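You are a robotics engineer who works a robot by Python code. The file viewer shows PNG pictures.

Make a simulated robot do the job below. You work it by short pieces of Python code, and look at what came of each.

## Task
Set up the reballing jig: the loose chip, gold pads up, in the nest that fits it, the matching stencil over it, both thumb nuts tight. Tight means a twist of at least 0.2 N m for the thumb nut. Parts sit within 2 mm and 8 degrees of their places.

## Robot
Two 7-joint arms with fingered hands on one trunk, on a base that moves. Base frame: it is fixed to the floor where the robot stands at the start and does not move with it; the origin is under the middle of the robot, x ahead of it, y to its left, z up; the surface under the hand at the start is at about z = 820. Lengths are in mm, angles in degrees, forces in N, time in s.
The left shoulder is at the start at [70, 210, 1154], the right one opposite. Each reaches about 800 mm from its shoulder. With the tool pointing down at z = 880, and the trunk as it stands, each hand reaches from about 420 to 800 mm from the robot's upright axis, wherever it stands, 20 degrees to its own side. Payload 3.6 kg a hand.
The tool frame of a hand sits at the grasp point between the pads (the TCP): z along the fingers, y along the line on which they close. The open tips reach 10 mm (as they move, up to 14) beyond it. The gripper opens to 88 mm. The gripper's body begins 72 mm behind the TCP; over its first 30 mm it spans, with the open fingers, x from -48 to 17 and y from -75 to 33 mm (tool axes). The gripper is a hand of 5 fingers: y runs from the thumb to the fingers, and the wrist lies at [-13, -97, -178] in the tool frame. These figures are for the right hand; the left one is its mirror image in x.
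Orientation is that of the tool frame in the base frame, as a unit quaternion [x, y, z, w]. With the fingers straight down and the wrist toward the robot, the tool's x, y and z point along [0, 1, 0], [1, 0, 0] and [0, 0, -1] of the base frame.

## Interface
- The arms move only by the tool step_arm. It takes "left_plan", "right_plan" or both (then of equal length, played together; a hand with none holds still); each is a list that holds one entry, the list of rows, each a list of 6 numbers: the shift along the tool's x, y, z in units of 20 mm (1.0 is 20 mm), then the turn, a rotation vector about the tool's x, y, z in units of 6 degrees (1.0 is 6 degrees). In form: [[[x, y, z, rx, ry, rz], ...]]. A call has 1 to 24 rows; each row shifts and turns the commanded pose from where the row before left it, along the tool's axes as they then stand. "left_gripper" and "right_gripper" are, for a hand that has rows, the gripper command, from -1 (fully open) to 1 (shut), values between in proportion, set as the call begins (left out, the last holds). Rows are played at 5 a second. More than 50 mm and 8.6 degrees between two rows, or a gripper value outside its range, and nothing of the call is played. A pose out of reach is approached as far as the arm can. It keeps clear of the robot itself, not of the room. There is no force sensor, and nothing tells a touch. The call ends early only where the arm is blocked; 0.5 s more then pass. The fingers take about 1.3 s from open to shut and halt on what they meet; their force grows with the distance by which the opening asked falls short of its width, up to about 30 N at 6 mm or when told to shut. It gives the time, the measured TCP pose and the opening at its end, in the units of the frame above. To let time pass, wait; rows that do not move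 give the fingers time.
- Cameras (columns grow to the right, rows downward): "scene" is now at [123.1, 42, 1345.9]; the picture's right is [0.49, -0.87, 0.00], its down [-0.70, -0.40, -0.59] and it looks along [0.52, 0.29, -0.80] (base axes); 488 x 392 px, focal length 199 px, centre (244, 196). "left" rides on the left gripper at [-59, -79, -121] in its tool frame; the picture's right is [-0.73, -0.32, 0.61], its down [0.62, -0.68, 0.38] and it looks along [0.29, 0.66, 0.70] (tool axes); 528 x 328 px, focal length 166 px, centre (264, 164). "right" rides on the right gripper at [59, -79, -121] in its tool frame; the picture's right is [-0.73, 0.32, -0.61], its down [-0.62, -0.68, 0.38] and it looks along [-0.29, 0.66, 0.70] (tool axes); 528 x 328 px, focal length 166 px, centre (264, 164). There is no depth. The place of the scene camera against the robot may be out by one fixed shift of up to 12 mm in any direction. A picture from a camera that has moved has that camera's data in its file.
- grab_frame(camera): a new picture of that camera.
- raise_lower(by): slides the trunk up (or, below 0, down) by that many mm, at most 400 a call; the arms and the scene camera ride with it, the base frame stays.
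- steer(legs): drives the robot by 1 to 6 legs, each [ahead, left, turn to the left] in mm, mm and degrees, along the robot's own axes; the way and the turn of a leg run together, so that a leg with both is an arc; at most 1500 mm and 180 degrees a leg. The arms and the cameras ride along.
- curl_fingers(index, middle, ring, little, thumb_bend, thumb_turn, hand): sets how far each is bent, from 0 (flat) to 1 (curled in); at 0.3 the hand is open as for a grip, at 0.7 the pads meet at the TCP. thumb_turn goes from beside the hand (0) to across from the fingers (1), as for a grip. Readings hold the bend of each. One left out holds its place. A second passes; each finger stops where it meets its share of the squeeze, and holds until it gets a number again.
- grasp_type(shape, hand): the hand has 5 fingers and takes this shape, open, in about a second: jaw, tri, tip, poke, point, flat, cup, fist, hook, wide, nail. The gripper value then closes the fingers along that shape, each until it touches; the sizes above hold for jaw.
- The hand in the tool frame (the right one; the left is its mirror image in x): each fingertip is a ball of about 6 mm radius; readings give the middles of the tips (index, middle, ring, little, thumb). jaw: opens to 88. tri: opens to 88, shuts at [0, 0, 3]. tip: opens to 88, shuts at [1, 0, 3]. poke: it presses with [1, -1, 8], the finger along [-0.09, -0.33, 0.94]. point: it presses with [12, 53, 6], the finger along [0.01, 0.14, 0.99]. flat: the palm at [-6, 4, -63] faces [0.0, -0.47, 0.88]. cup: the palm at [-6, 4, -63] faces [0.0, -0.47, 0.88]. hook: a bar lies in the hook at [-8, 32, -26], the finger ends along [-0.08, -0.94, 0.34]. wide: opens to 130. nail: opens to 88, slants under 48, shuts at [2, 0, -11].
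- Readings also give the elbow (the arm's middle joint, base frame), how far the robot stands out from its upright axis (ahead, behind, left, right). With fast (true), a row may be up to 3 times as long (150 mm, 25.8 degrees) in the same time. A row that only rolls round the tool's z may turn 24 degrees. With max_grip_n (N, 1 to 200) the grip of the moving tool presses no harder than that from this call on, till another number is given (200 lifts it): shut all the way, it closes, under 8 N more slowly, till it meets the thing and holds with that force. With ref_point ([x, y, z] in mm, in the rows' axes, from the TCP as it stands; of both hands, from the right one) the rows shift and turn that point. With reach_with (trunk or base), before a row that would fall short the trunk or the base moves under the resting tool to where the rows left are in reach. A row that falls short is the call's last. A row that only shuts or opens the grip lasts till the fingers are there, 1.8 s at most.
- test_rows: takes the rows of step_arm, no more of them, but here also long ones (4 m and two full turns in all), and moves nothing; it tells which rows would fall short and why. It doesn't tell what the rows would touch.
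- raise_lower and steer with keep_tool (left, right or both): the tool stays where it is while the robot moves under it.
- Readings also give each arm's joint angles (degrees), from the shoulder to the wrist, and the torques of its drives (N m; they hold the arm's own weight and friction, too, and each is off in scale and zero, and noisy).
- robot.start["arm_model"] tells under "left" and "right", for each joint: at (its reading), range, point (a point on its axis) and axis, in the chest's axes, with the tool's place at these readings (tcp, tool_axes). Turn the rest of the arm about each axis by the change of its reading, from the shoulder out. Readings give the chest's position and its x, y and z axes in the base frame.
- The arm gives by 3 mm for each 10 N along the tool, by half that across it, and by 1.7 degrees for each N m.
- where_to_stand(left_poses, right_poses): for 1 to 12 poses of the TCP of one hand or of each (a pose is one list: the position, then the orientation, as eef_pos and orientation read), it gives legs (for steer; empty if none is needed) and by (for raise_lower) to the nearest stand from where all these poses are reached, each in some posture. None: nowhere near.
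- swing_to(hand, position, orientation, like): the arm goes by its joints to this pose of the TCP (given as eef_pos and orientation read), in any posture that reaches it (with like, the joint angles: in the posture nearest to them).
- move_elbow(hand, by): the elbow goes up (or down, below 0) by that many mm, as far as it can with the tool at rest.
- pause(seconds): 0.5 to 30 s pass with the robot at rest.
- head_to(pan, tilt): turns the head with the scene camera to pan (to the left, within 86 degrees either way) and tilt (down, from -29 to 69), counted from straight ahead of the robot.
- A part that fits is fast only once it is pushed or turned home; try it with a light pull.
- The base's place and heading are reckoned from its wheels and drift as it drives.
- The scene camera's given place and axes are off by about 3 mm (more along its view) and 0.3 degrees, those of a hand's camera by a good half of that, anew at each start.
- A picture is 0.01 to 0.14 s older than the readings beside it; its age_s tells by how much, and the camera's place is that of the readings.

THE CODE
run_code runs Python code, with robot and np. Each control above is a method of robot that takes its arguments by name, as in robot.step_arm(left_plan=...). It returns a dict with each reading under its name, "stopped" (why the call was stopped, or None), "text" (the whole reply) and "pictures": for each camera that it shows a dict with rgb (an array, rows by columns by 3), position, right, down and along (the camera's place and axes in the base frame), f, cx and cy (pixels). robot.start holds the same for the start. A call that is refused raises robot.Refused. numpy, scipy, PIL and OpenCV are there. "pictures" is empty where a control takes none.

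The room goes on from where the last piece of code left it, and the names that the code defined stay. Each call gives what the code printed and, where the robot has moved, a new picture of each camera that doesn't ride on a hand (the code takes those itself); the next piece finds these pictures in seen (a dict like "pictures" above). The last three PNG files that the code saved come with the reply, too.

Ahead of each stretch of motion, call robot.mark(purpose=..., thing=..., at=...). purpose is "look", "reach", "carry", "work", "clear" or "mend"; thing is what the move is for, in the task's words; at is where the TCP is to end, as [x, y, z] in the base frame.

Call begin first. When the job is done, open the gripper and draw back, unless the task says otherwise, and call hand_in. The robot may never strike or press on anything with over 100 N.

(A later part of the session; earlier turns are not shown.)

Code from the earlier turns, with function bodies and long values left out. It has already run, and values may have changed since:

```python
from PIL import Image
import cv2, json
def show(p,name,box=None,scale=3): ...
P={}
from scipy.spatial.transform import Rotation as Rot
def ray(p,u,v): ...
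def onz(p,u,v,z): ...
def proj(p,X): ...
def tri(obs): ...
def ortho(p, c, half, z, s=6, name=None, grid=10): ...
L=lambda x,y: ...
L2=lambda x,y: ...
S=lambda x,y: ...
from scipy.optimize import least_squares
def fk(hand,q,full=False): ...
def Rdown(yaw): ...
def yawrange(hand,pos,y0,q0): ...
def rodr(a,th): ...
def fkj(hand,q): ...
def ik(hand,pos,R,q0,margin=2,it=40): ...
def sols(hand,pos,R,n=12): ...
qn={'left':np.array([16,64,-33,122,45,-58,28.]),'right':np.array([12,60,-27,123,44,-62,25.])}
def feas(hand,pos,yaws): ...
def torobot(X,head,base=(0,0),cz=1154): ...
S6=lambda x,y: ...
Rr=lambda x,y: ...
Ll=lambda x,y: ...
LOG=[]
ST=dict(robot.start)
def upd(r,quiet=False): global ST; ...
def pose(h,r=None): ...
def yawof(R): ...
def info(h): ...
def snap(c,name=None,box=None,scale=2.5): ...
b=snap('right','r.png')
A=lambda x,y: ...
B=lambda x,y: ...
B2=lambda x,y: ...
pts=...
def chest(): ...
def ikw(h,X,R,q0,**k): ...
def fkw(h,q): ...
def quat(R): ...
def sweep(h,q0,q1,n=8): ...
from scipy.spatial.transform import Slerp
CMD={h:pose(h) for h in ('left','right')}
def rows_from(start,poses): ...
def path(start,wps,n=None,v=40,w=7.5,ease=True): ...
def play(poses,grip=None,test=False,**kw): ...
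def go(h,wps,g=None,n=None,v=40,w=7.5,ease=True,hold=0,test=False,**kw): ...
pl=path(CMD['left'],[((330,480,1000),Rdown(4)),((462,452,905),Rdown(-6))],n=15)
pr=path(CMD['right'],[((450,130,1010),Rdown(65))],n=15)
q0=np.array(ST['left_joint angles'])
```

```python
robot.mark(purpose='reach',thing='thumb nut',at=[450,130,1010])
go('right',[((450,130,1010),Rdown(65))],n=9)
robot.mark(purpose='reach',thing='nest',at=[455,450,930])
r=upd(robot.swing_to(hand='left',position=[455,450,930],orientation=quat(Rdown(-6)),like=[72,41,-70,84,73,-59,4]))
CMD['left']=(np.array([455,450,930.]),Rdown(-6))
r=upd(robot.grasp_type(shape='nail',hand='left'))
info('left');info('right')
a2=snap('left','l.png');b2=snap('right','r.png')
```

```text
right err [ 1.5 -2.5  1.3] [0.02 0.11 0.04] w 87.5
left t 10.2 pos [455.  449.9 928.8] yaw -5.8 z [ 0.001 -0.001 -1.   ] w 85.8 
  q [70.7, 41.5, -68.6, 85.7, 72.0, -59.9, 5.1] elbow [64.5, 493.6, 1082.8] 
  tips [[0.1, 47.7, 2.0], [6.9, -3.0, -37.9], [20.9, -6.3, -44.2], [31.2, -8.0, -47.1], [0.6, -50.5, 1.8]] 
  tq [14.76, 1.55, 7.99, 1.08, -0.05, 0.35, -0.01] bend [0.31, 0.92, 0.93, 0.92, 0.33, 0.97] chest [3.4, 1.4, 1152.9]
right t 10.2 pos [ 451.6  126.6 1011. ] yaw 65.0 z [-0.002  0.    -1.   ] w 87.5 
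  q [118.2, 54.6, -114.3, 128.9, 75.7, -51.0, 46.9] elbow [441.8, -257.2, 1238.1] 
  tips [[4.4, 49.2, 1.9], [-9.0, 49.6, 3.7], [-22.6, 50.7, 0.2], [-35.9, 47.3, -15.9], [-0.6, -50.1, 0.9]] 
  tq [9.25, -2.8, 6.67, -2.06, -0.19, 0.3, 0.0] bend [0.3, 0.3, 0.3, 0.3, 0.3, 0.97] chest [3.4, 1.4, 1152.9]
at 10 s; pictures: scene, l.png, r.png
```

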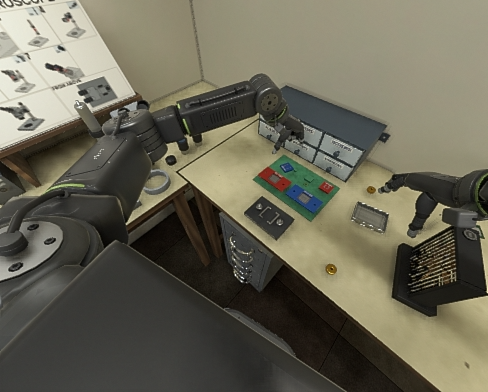

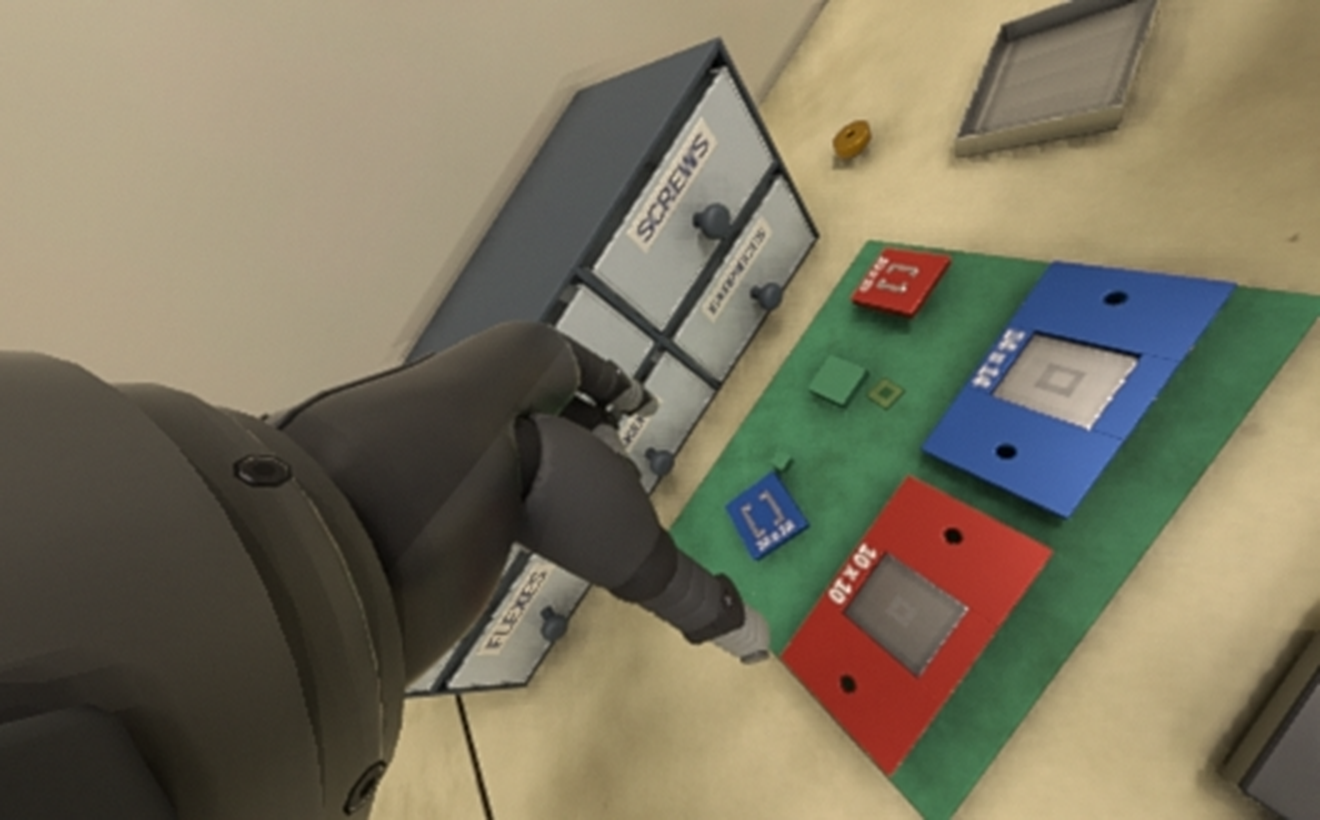

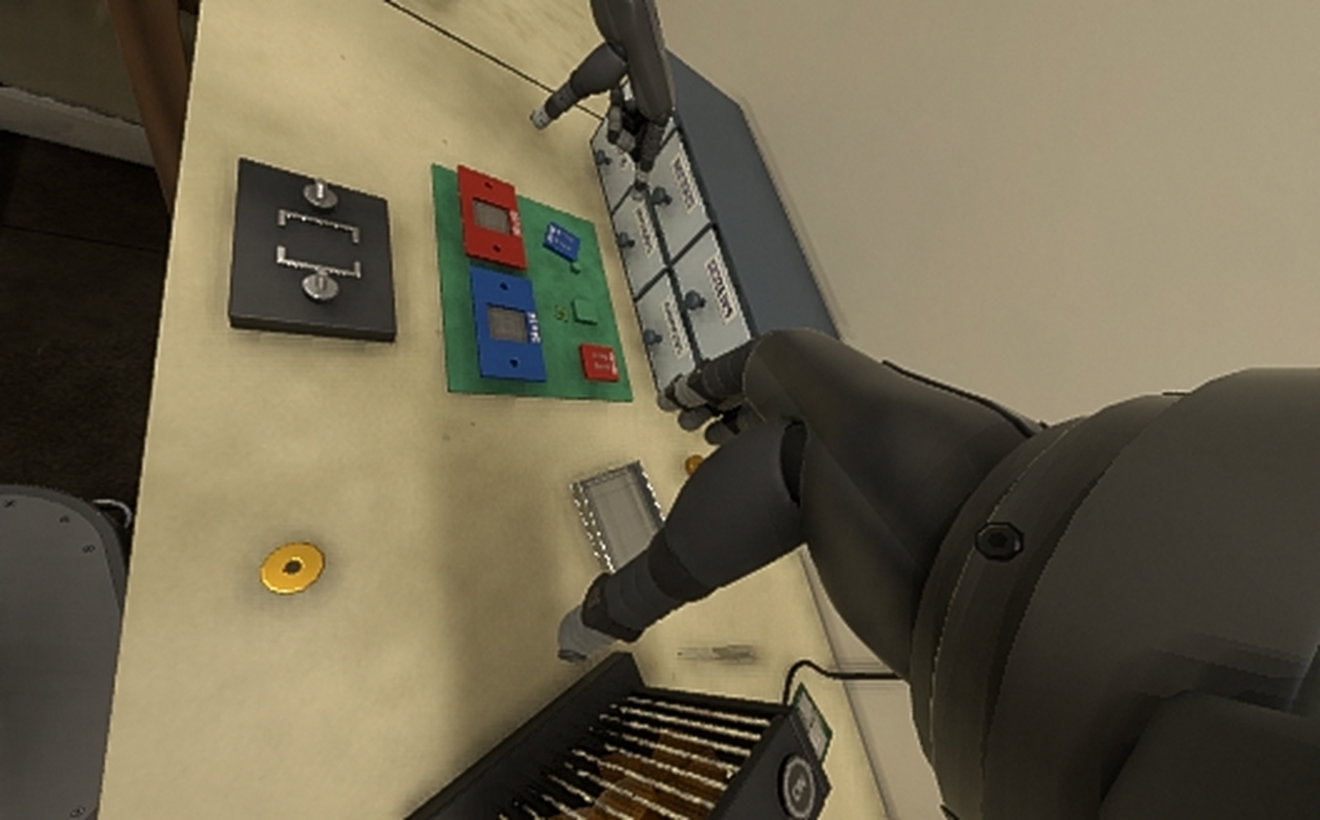

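```python
show(a2,'l1.png',(280,130,380,230),13)
show(a2,'l2.png',(360,95,500,215),9)
show(b2,'r1.png',(80,50,260,170),7.5)
```

```text
at 10 s; pictures: l1.png, l2.png, r1.png
```

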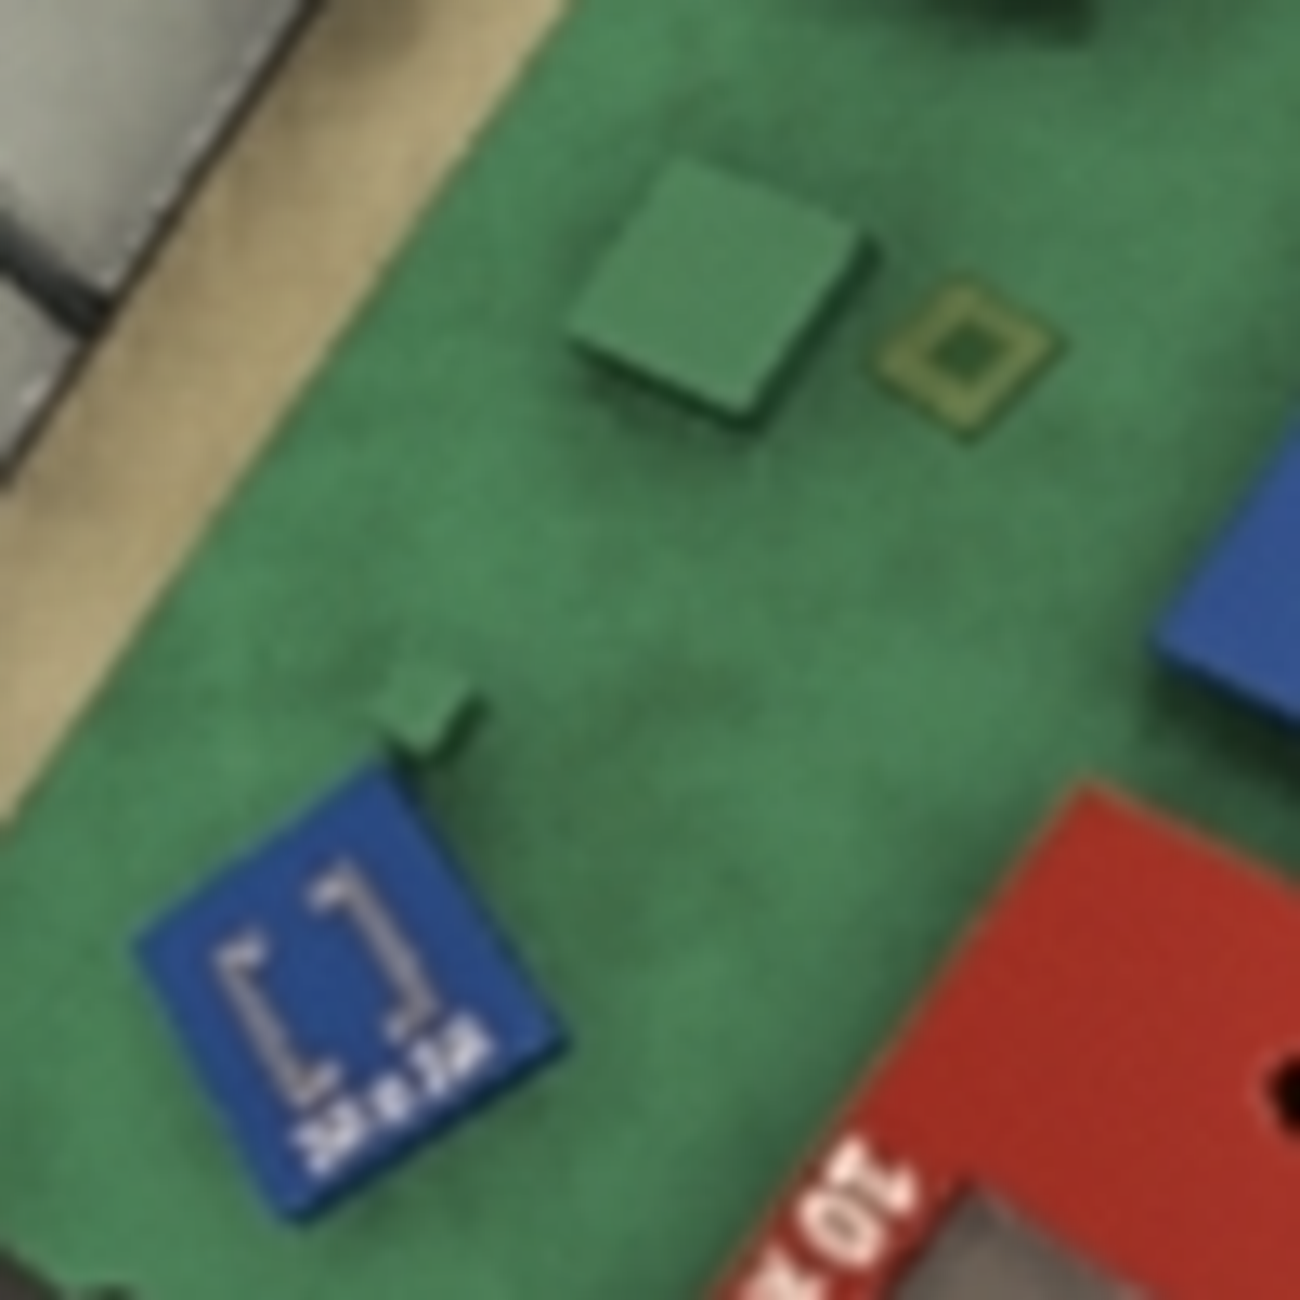

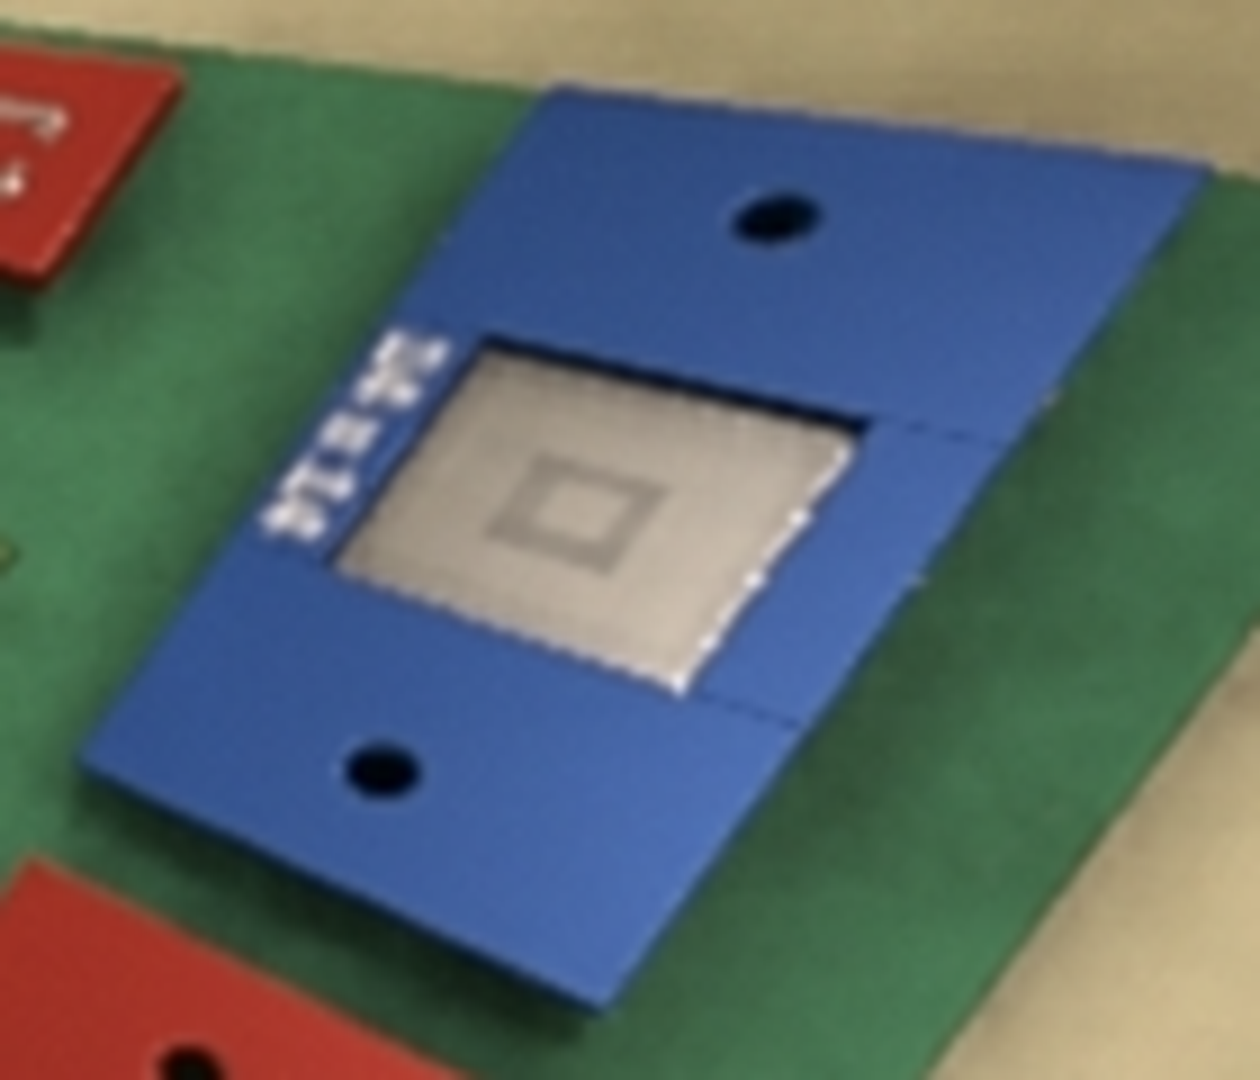

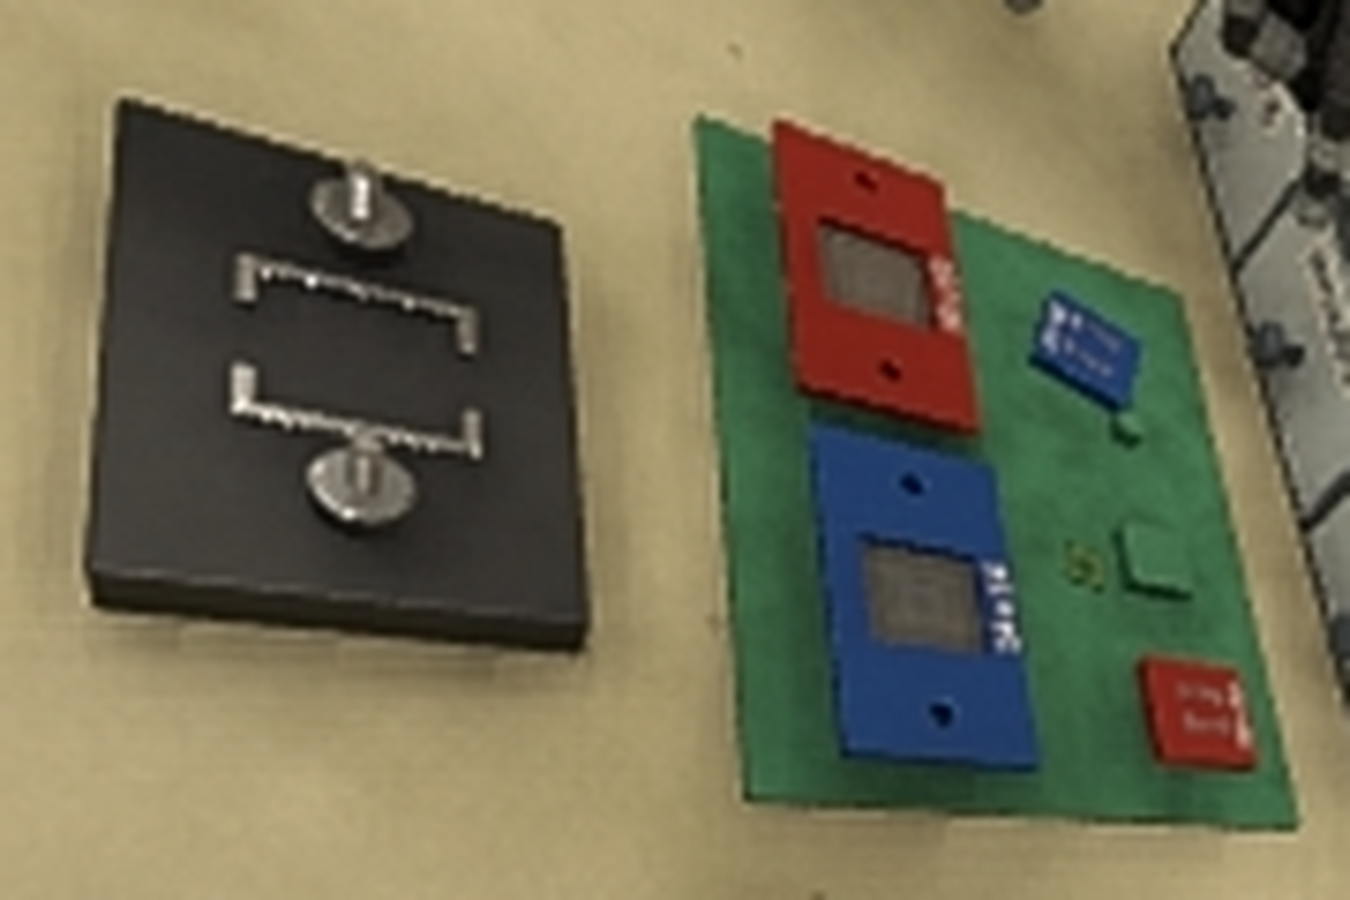

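```python
A2=lambda x,y:(a2,280+x/13,130+y/13)
A3=lambda x,y:(a2,360+x/9,95+y/9)
B3=lambda x,y:(b2,80+x/7.5,50+y/7.5)
OBS={k:list(v) for k,v in pts.items()}
def add(k,*o): OBS.setdefault(k,[]).extend(o)
add('mat fl',B3(1180,292));add('mat nr',B3(744,800));add('mat nl',B3(696,114))
add('mat fr',B(884,635),B3(1299,829),(a2,868/2.5,240/2.5))
add('chip',A2(966,353),B3(1084,565))
add('riser',A2(715,283),B3(1153,552))
add('bh r',A3(776,218),B3(941,713));add('bh l',A3(383,771),B3(911,483));add('rh r',(a2,953.5/2.5,536/2.5),B3(890,369))
add('rh l',(a2,849/2.5,684/2.5),B3(865,180),A(200,594),(b,263/2.5,468.5/2.5))
add('bs fl',A3(76,757),B3(993,465));add('bs nl',A3(603,1007),B3(810,420));add('bs fr',A3(553,84),B3(1038,760));add('bs nr',A3(1219,163),B3(843,746))
add('bn fl',A2(130,945),B3(1140,340));add('bn fr',A2(381,757),B3(1128,397));add('bn nr',A2(563,1030),B3(1032,350));add('bn nl',A2(288,1215),B3(1057,292))
add('jig fl',B3(560,221));add('jig fr',B3(588,618))
add('jig nl',B3(119,98),A(803,820));
add('stud l',B3(362,170));add('collar l',B3(362,208))
add('stud r',B3(366,446),B2(838,797));add('collar r',B3(362,484),B2(845,783),A(1252,415))
add('br fl',B3(473,307));add('br nl',B3(239,255));add('br fr',B3(480,452));add('br nr',B3(231,407))
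def adj(p,he,dv=None):
    """camera corrected by a hand-eye offset he (6, tool frame: mm, deg) and a per view offset"""
    h=p['cam'];X,R=pose(h,p['st'])
    dR=Rot.from_rotvec(np.radians(R@he[3:])).as_matrix();pos=p['position']+R@he[:3]
    if dv is not None:
        d2=Rot.from_rotvec(np.radians(dv[3:])).as_matrix();pos=X+d2@(pos-X)+dv[:3];dR=d2@dR
    q=dict(p);q['position']=pos
    for k in('right','down','along'):q[k]=dR@p[k]
    return q
def bundle(OBS,extra=None):
    views=[];
    for o in OBS.values():
        for p,u,v in o:
            if not any(p is w for w in views):views.append(p)
    names=list(OBS);X0=np.array([tri(OBS[k])[0] for k in names]);nv=len(views)
    idx=[[(i,u,v) for i,k in enumerate(names) for (p,u,v) in OBS[k] if p is w] for w in views]
    def un(x): return {'left':x[:6],'right':x[6:12]},x[12:12+6*nv].reshape(-1,6),x[12+6*nv:].reshape(-1,3)
    def f(x):
        he,dv,X=un(x);r=[]
        for w,d,ii in zip(views,dv,idx):
            c=adj(w,he[w['cam']],d);ii=np.array(ii)
            r.append(((proj(c,X[ii[:,0].astype(int)])-ii[:,1:])/0.3).ravel())
        for h in he:r.append(he[h]/np.r_[1.2,1.2,1.2,.15,.15,.15])
        r.append((dv/np.r_[.3,.3,.3,.08,.08,.08]).ravel())
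        if extra:r.append(extra(dict(zip(names,X))))
        return np.concatenate(r)
    s=least_squares(f,np.r_[np.zeros(12+6*nv),X0.ravel()],loss='soft_l1',f_scale=2)
    he,dv,X=un(s.x)
    return he,dv,dict(zip(names,X)),views,s
def ex(X):
    return np.array([(X[k][2]-X['mat fl'][2])/0.3 for k in('mat nr','mat nl','mat fr')]+[(X[k][2]-X['bs fl'][2])/0.3 for k in('bs nl','bs fr','bs nr')]+[(X[k][2]-X['jig fl'][2])/0.3 for k in('jig fr','jig nl')])
HE,dv,W,views,s=bundle(OBS,ex)
print({h:HE[h].round(2) for h in HE});print(dv.round(2));print(np.sqrt(np.mean(s.fun**2)))
for k in W:print(k,W[k].round(1),len(OBS[k]))
```

```text
Traceback (most recent call last):
  File "code17", line 46, in bundle
    s=least_squares(f,np.r_[np.zeros(12+6*nv),X0.ravel()],loss='soft_l1',f_scale=2)
  File "code17", line 40, in f
    c=adj(w,he[w['cam']],d);ii=np.array(ii)
  File "code17", line 22, in adj
    h=p['cam'];X,R=pose(h,p['st'])
                   ~~~~^^^^^^^^^^^
  File "code9", line 11, in pose
    return np.array(r[h+'_eef_pos'],float),Rot.from_quat(r[h+'_orientation']).as_matrix()
                    ~^^^^^^^^^^^^^^
KeyError: 'left_eef_pos'
at 10 s; pictures: none, as the robot has not moved
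```

```python
def camR(p): return Rot.from_matrix(np.array([p['right'],p['down'],p['along']]).T).as_matrix()
TC={}
for h,pp in (('left',a2),('right',b2)):
    X,R=pose(h);X0,R0=pose(h,robot.start)
    t1=R.T@(pp['position']-X);t0=R0.T@(P[h]['position']-X0)
    print(t0,t1,np.degrees(Rot.from_matrix((R.T@camR(pp))@(R0.T@camR(P[h])).T).as_rotvec()))
    TC[h]=((t0+t1)/2,Rot.from_matrix([R.T@camR(pp),R0.T@camR(P[h])]).mean().as_matrix())
def toolof(p):
    t,Rc=TC[p['cam']];R=camR(p)@Rc.T;return p['position']-R@t,R
def adj(p,he=None,dv=None):
    if he is None: he=HE[p['cam']]
    if 'tool' not in p: p['tool']=toolof(p)
    X,R=p['tool']
    dR=Rot.from_rotvec(np.radians(R@he[3:])).as_matrix();pos=p['position']+R@he[:3]
    if dv is not None:
        d2=Rot.from_rotvec(np.radians(dv[3:])).as_matrix();pos=X+d2@(pos-X)+dv[:3];dR=d2@dR
    q=dict(p);q['position']=pos
    for k in('right','down','along'):q[k]=dR@p[k]
    return q
def snap(c,name=None,box=None,scale=2.5):
    r=robot.grab_frame(camera=c);p=r['pictures'][c];p['st']=ST
    p['cam']=c;LOG.append(p)
    if c!='scene':p['tool']=toolof(p)
    if name: show(p,name,box,scale)
    return p
a2['st']=ST;b2['st']=ST
HE,dv,W,views,s=bundle(OBS,ex)
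print({h:HE[h].round(2) for h in HE});print(dv.round(2));print(np.sqrt(np.mean(s.fun**2)))
for k in W:print(k,W[k].round(1),len(OBS[k]))
```

```text
[ -58.38196389  -79.6484718  -119.73043569] [ -56.75041996  -79.64931205 -121.64224975] [-0.1724886  -0.18019629  0.07158275]
[  58.92745967  -78.87254033 -121.97203318] [  60.15144076  -78.45482705 -122.14882025] [0.12771177 0.10052615 0.18721261]
{'left': array([ 0.8 ,  1.  ,  0.25, -0.04,  0.22, -0.02]), 'right': array([-0.13,  1.24, -0.24, -0.03, -0.11, -0.03])}
[[-0.12  0.01  0.07  0.01 -0.01  0.  ]
 [ 0.02 -0.13 -0.1  -0.08 -0.02 -0.01]
 [-0.05  0.16  0.12  0.03  0.03  0.02]
 [ 0.16 -0.04 -0.09  0.05  0.    0.  ]]
0.7152718680343316
mat fl [508.5 517.9 821.9] 3
mat nr [403.2 246.1 821.8] 3
mat nl [341.3 472.  821.8] 3
chip [482.4 361.7 824.9] 4
riser [504.2 373.1 832.1] 4
bh r [442.7 279.9 836.7] 4
bh l [422.3 353.3 837.3] 4
rh r [409.5 392.5 837.1] 4
bs fl [444.5 373.6 837.1] 4
bs nl [393.1 359.3 837.2] 4
bs fr [471.7 274.3 837.1] 4
bs nr [420.2 260.3 837.2] 4
bn fl [491.6 470.6 829.7] 4
bn fr [487.8 434.7 831.6] 4
bn nr [452.9 438.2 829.4] 4
bn nl [456.7 472.8 829.5] 4
jig fl [324.  388.4 836. ] 3
jig fr [359.5 272.2 836.1] 3
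stud l [291.1 354.6 858.1] 3
collar l [291.3 354.7 845.7] 3
br fl [316.2 344.8 840.9] 3
br nl [276.  332.  840.2] 3
br fr [329.2 304.3 840.8] 3
br nr [288.  292.2 840.1] 3
mat fr [571.6 292.6 821.9] 3
rh l [389.2 465.3 836.6] 4
jig nl [245.4 365.6 835.9] 2
stud r [313.7 282.3 857.9] 2
collar r [313.1 282.3 844.4] 3
at 10 s; pictures: none, as the robot has not moved
```

```python
def G(w): return 1-2*w/88
def tcam(p):
    return p['tool'][0].round(2),round(yawof(p['tool'][1]),2),p['tool'][1][:,2].round(4)
print(tcam(a2))
robot.mark(purpose='reach',thing='nest',at=[472,454,829])
go('left',[((472.2,454.1,852),Rdown(-6))],g=G(45),n=6)
info('left')
a3=snap('left','l.png',(190,110,390,290),7);b3=snap('right','r.png',(180,40,280,140),10)
print(tcam(a3),tcam(b3),tcam(b2))
```

```text
(array([455.27, 450.45, 929.79]), np.float64(-5.79), array([ 0.0027, -0.0032, -1.    ]))
left err [ 0.1 -1.4 -1.2] [-0.08  0.09  0.25] w 44.9
left t 12.0 pos [472.3 452.7 850.8] yaw -5.8 z [-0.001 -0.001 -1.   ] w 44.9 
  q [65.1, 36.6, -71.6, 75.8, 70.1, -50.7, 0.2] elbow [82.9, 478.5, 1051.7] 
  tips [[-1.5, 28.9, -11.4], [7.1, -2.5, -38.3], [21.3, -5.7, -46.2], [31.2, -7.2, -52.7], [-0.8, -29.0, -11.0]] 
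  tq [14.81, 1.74, 7.36, 1.72, -0.1, 0.4, 0.03] bend [0.56, 0.93, 0.95, 0.96, 0.38, 1.0] chest [3.4, 1.4, 1153.3]
(array([471.76, 452.94, 851.6 ]), np.float64(-5.76), array([ 3.0e-04, -2.8e-03, -1.0e+00])) (array([ 451.07,  126.73, 1010.96]), np.float64(64.95), array([-3.1e-03, -2.0e-04, -1.0e+00])) (array([ 451.05,  126.83, 1010.95]), np.float64(64.95), array([-3.2e-03, -2.0e-04, -1.0e+00]))
at 12 s; pictures: scene, l.png, r.png
```

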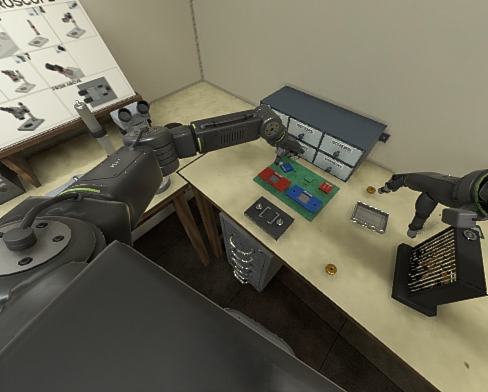

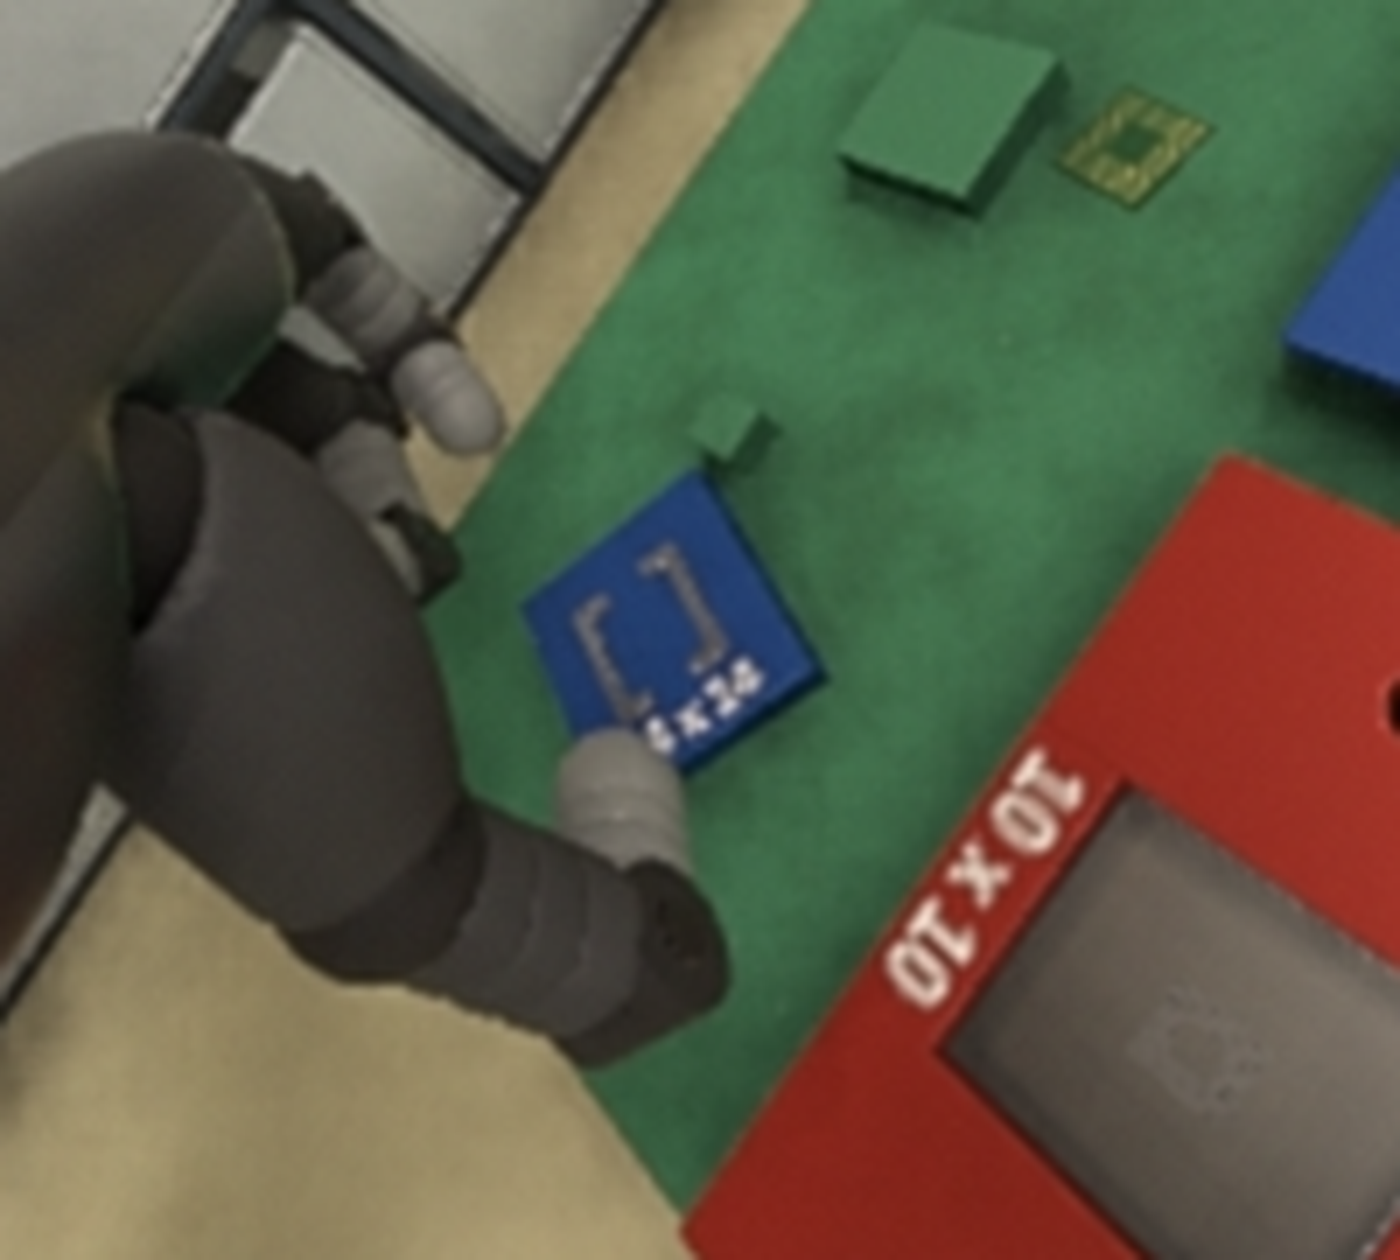

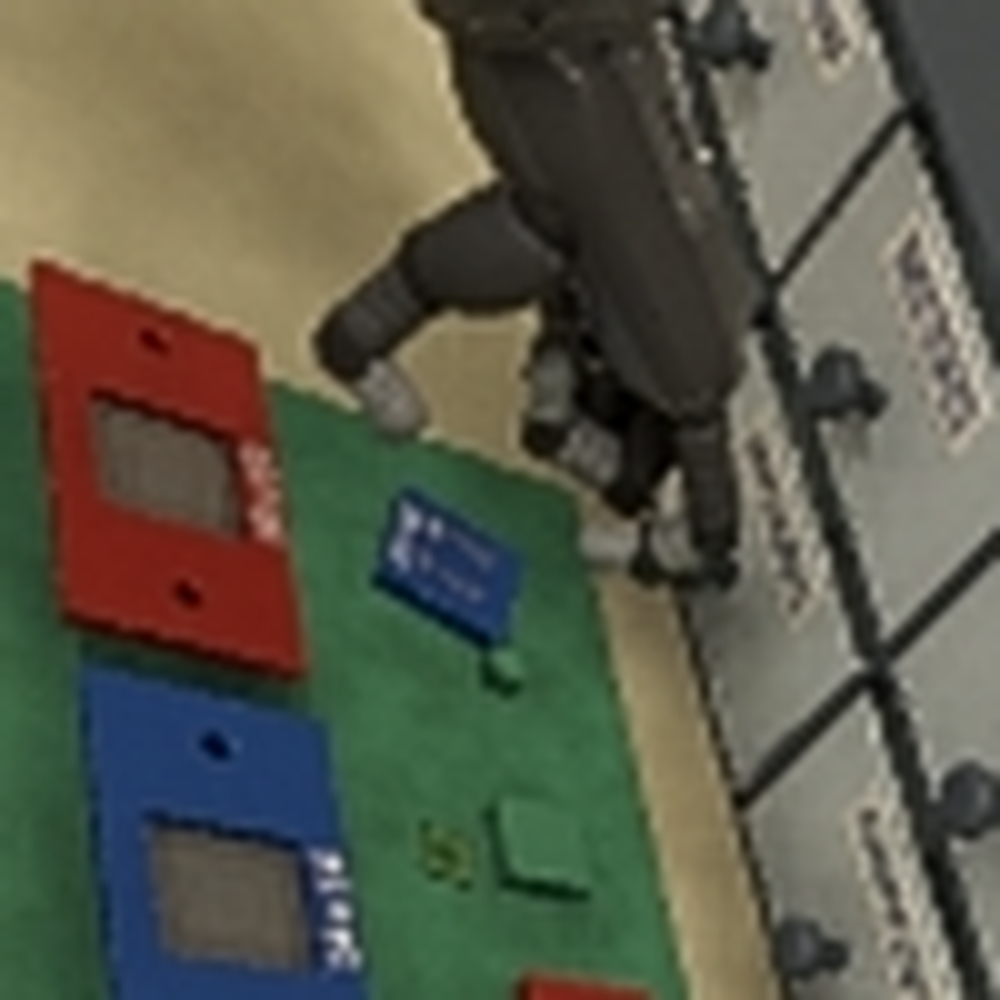

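```python
A4=lambda x,y:(a3,190+x/7,110+y/7)
B4=lambda x,y:(b3,180+x/10,40+y/10)
def T(obs): return tri([(adj(p),u,v) for p,u,v in obs])
X,R=a3['tool']
for k,o in {'thumb tip':[A4(613,782),B4(398,410)],'thumb knuckle':[A4(665,935),B4(348,345)],'index tip':[A4(462,412),B4(606,541)],'index dip':[A4(410,340),B4(652,555)],'index pip':[A4(305,215),B4(712,565)]}.items():
    Y,e=T(o);print(k,Y.round(1),(R.T@(Y-X)).round(1),e)
add('bn fl',A4(519,606));add('bn fr',A4(697,466));add('bn nr',A4(818,660));add('chip',A4(1135,146));add('riser',A4(948,108));add('bs fl',A4(1283,336))
HE,dv,W,views,s=bundle(OBS,ex)
print({h:HE[h].round(2) for h in HE});print(dv.round(2));print(np.sqrt(np.mean(s.fun**2)))
for k in ['mat fl','bn fl','bn fr','bn nr','bn nl','chip','riser','bs fl']:print(k,W[k].round(1),len(OBS[k]))
def tipsw(h,st=None,tool=None):
    st=st or ST;X,R=tool or pose(h,st);t=np.array(st[h+'_fingertips']);return t[[0,4]]@R.T+X
def overlay(p,name,box,scale,pts=(),polys=(),circ=()):
    c=adj(p) if p['cam']!='scene' else p
    im=np.array(Image.fromarray(p['rgb'].astype(np.uint8)).crop(box).resize((int((box[2]-box[0])*scale),int((box[3]-box[1])*scale)),Image.LANCZOS))
    f=lambda X:((proj(c,X)-box[:2])*scale-0.5)
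    for X in pts:
        u=f(X);cv2.drawMarker(im,(int(round(u[0])),int(round(u[1]))),(255,0,255),cv2.MARKER_CROSS,12,1)
    for Q in polys:
        cv2.polylines(im,[np.round(f(np.array(Q))*16).astype(np.int32)],True,(0,255,255),1,cv2.LINE_AA,4)
    for X,rad in circ:
        u=f(X);d=(X-c['position'])@c['along'];cv2.circle(im,(int(round(u[0])),int(round(u[1]))),int(round(rad*c['f']/d*scale)),(255,255,0),1,cv2.LINE_AA)
    Image.fromarray(im).save(name)
tw=tipsw('left',tool=a3['tool']);print(tw)
overlay(a3,'l.png',(230,140,330,250),11,pts=tw,circ=[(t,6) for t in tw],polys=[[W[k] for k in('bn fl','bn fr','bn nr','bn nl')]])
overlay(b3,'r.png',(200,60,260,115),18,pts=tw,circ=[(t,6) for t in tw],polys=[[W[k] for k in('bn fl','bn fr','bn nr','bn nl')]])
```

```text
thumb tip [443.  455.9 861. ] [ -0.  -28.9  -9.4] [array([0.18, 0.16]), array([ 0.08, -0.02])]
thumb knuckle [425.2 454.7 870. ] [ -3.  -46.5 -18.4] [array([-1.19, -1.33]), array([-0.47, -0.09])]
index tip [500.7 450.3 861.5] [ 0.2 29.1 -9.9] [array([-0.71, -0.33]), array([-0.27,  0.1 ])]
index dip [512.7 449.3 866.4] [  0.4  41.1 -14.8] [array([0.04, 0.02]), array([ 0.02, -0.03])]
index pip [526.2 445.  880.7] [ -2.5  54.9 -29. ] [array([3.94, 1.25]), array([ 1.23, -1.  ])]
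{'left': array([ 1.47,  1.09,  0.24,  0.  ,  0.14, -0.01]), 'right': array([-0.06,  1.04, -0.23, -0.02, -0.1 , -0.02])}
[[-0.14 -0.01  0.04  0.02  0.01 -0.02]
 [ 0.03 -0.15 -0.1  -0.09 -0.03 -0.02]
 [-0.08  0.16  0.11  0.03  0.04  0.02]
 [-0.   -0.41 -0.13  0.02  0.02 -0.02]
 [ 0.19  0.41  0.07 -0.02 -0.01  0.04]]
0.745437912360288
mat fl [508.2 517.8 821.8] 3
bn fl [491.4 470.8 830. ] 5
bn fr [487.7 434.6 831.1] 5
bn nr [453.1 437.7 829.4] 5
bn nl [456.5 472.7 829.3] 4
chip [482.  361.5 824.7] 5
riser [503.8 372.9 831.6] 5
bs fl [444.2 373.5 837. ] 5
[[500.36364038 448.58160171 863.02522152]
 [442.82635983 455.08776651 862.58799508]]
at 12 s; pictures: l.png, r.png
```

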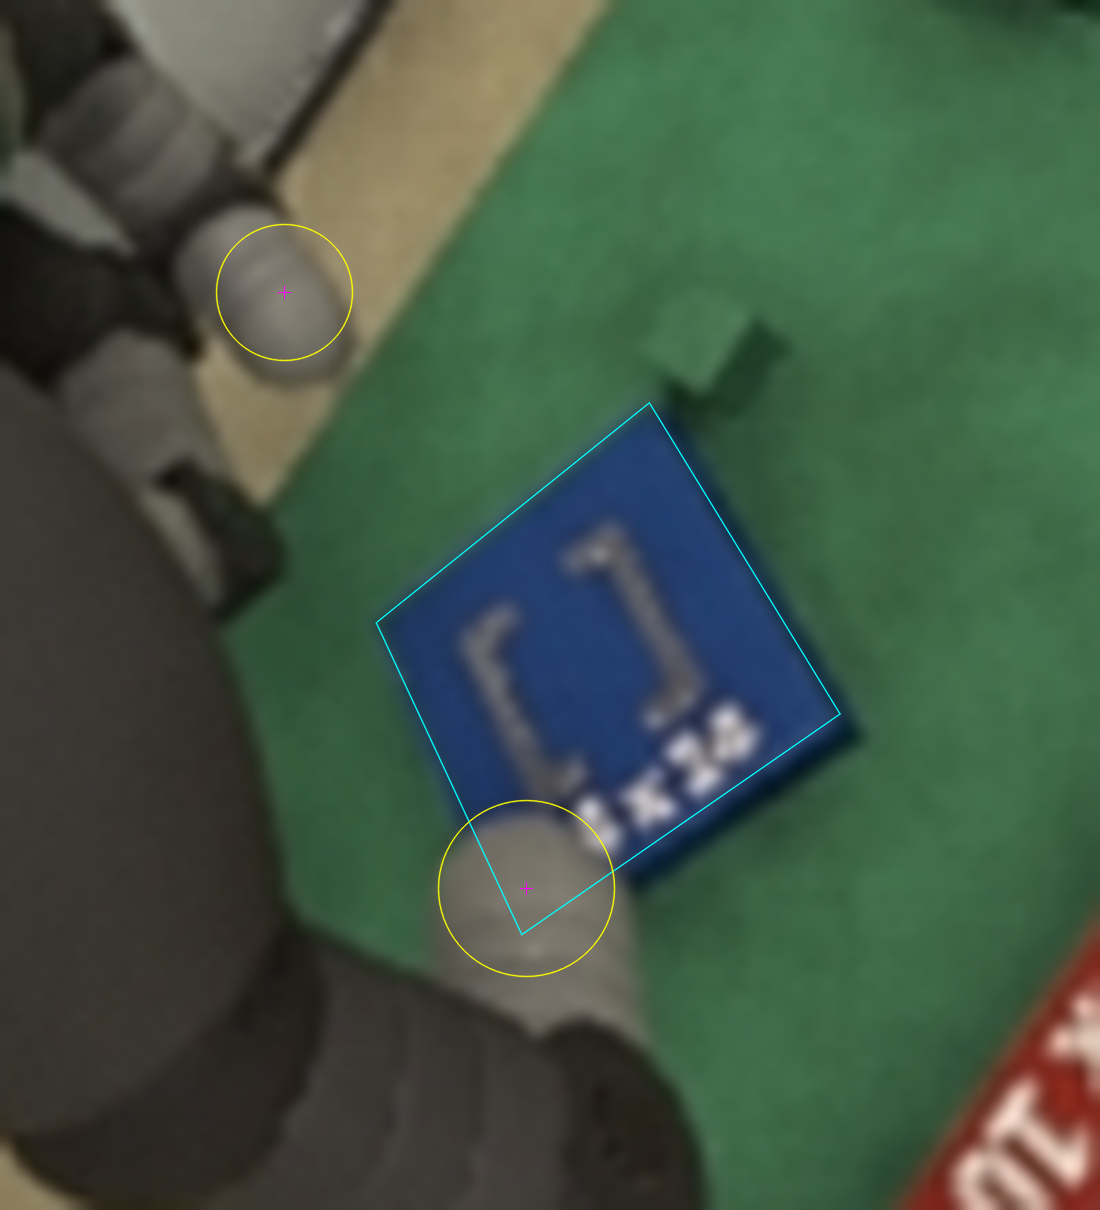

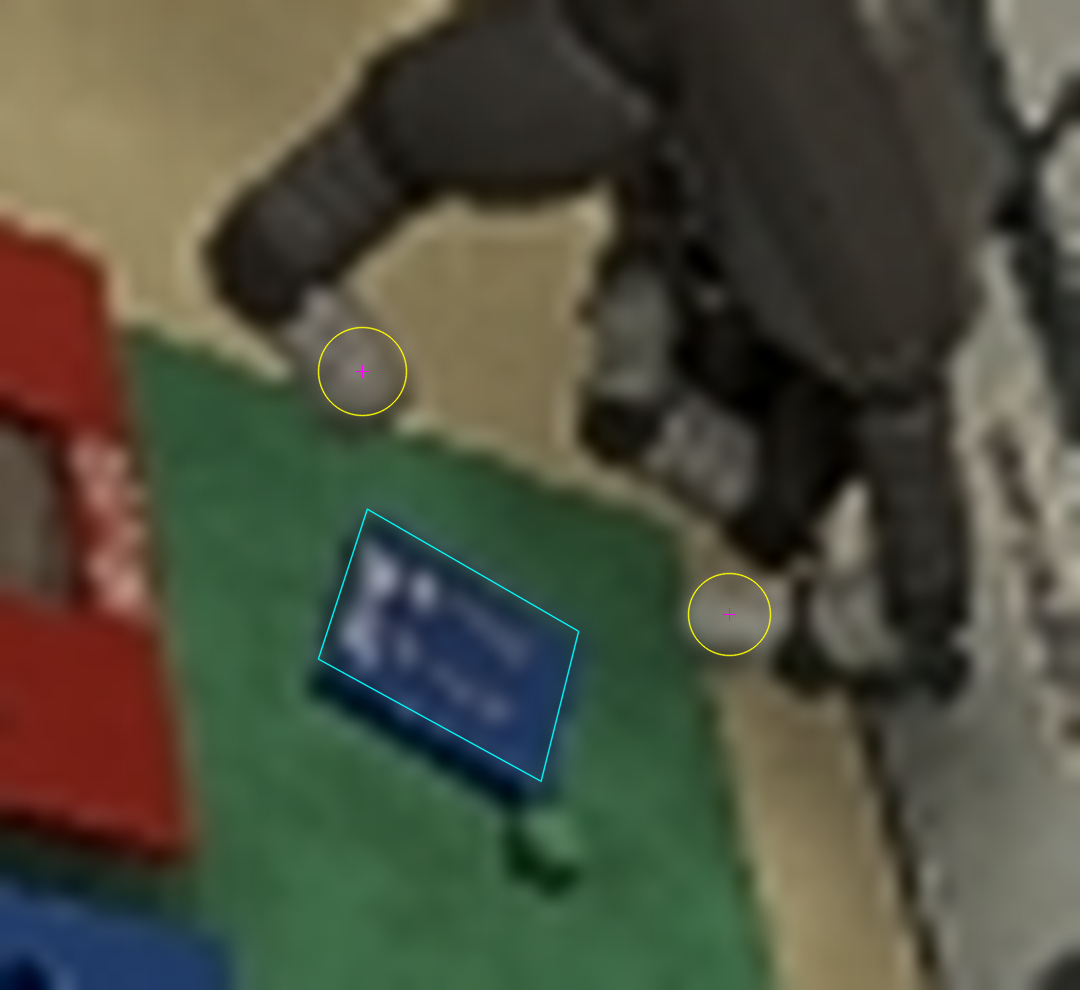

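```python
def planeview(p,O,eu,ev,ur,vr,s=8,name=None,grid=10):
    c=adj(p)
    us=np.arange(ur[0],ur[1],1/s)+.5/s;vs=np.arange(vr[0],vr[1],1/s)+.5/s
    U,V=np.meshgrid(us,vs)
    uv=proj(c,O+U[...,None]*eu+V[...,None]*ev)-.5
    im=np.ascontiguousarray(cv2.remap(p['rgb'].astype(np.uint8),uv[...,0].astype(np.float32),uv[...,1].astype(np.float32),cv2.INTER_CUBIC))
    im=np.clip(255*(im/255.)**0.7,0,255).astype(np.uint8)
    ov=im.copy()
    for u in np.arange(np.ceil(ur[0]/grid)*grid,ur[1],grid):
        q=int((u-ur[0])*s);cv2.line(ov,(q,0),(q,im.shape[0]),(255,255,0),1);cv2.putText(im,str(int(u)),(q+2,14),0,0.45,(255,255,0),1)
    for v in np.arange(np.ceil(vr[0]/grid)*grid,vr[1],grid):
        q=int((v-vr[0])*s);cv2.line(ov,(0,q),(im.shape[1],q),(255,255,0),1);cv2.putText(im,str(int(v)),(2,q-2),0,0.45,(255,255,0),1)
    im=cv2.addWeighted(im,.7,ov,.3,0)
    if name:Image.fromarray(im).save(name)
    return im
X,R=a3['tool']
planeview(b3,X,R[:,1],R[:,2],(-75,75),(-70,15),9,'o1.png');
planeview(a3,X,R[:,1],R[:,2],(-75,75),(-70,15),9,'o2.png');
print(onz(adj(a3),*A4(1228,452)[1:],837),onz(adj(a3),*A4(681,1235)[1:],837))
```

```text
[438.01742946 385.92494474 837.        ] [410.10553907 485.47710251 837.        ]
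at 12 s; pictures: o1.png, o2.png
```

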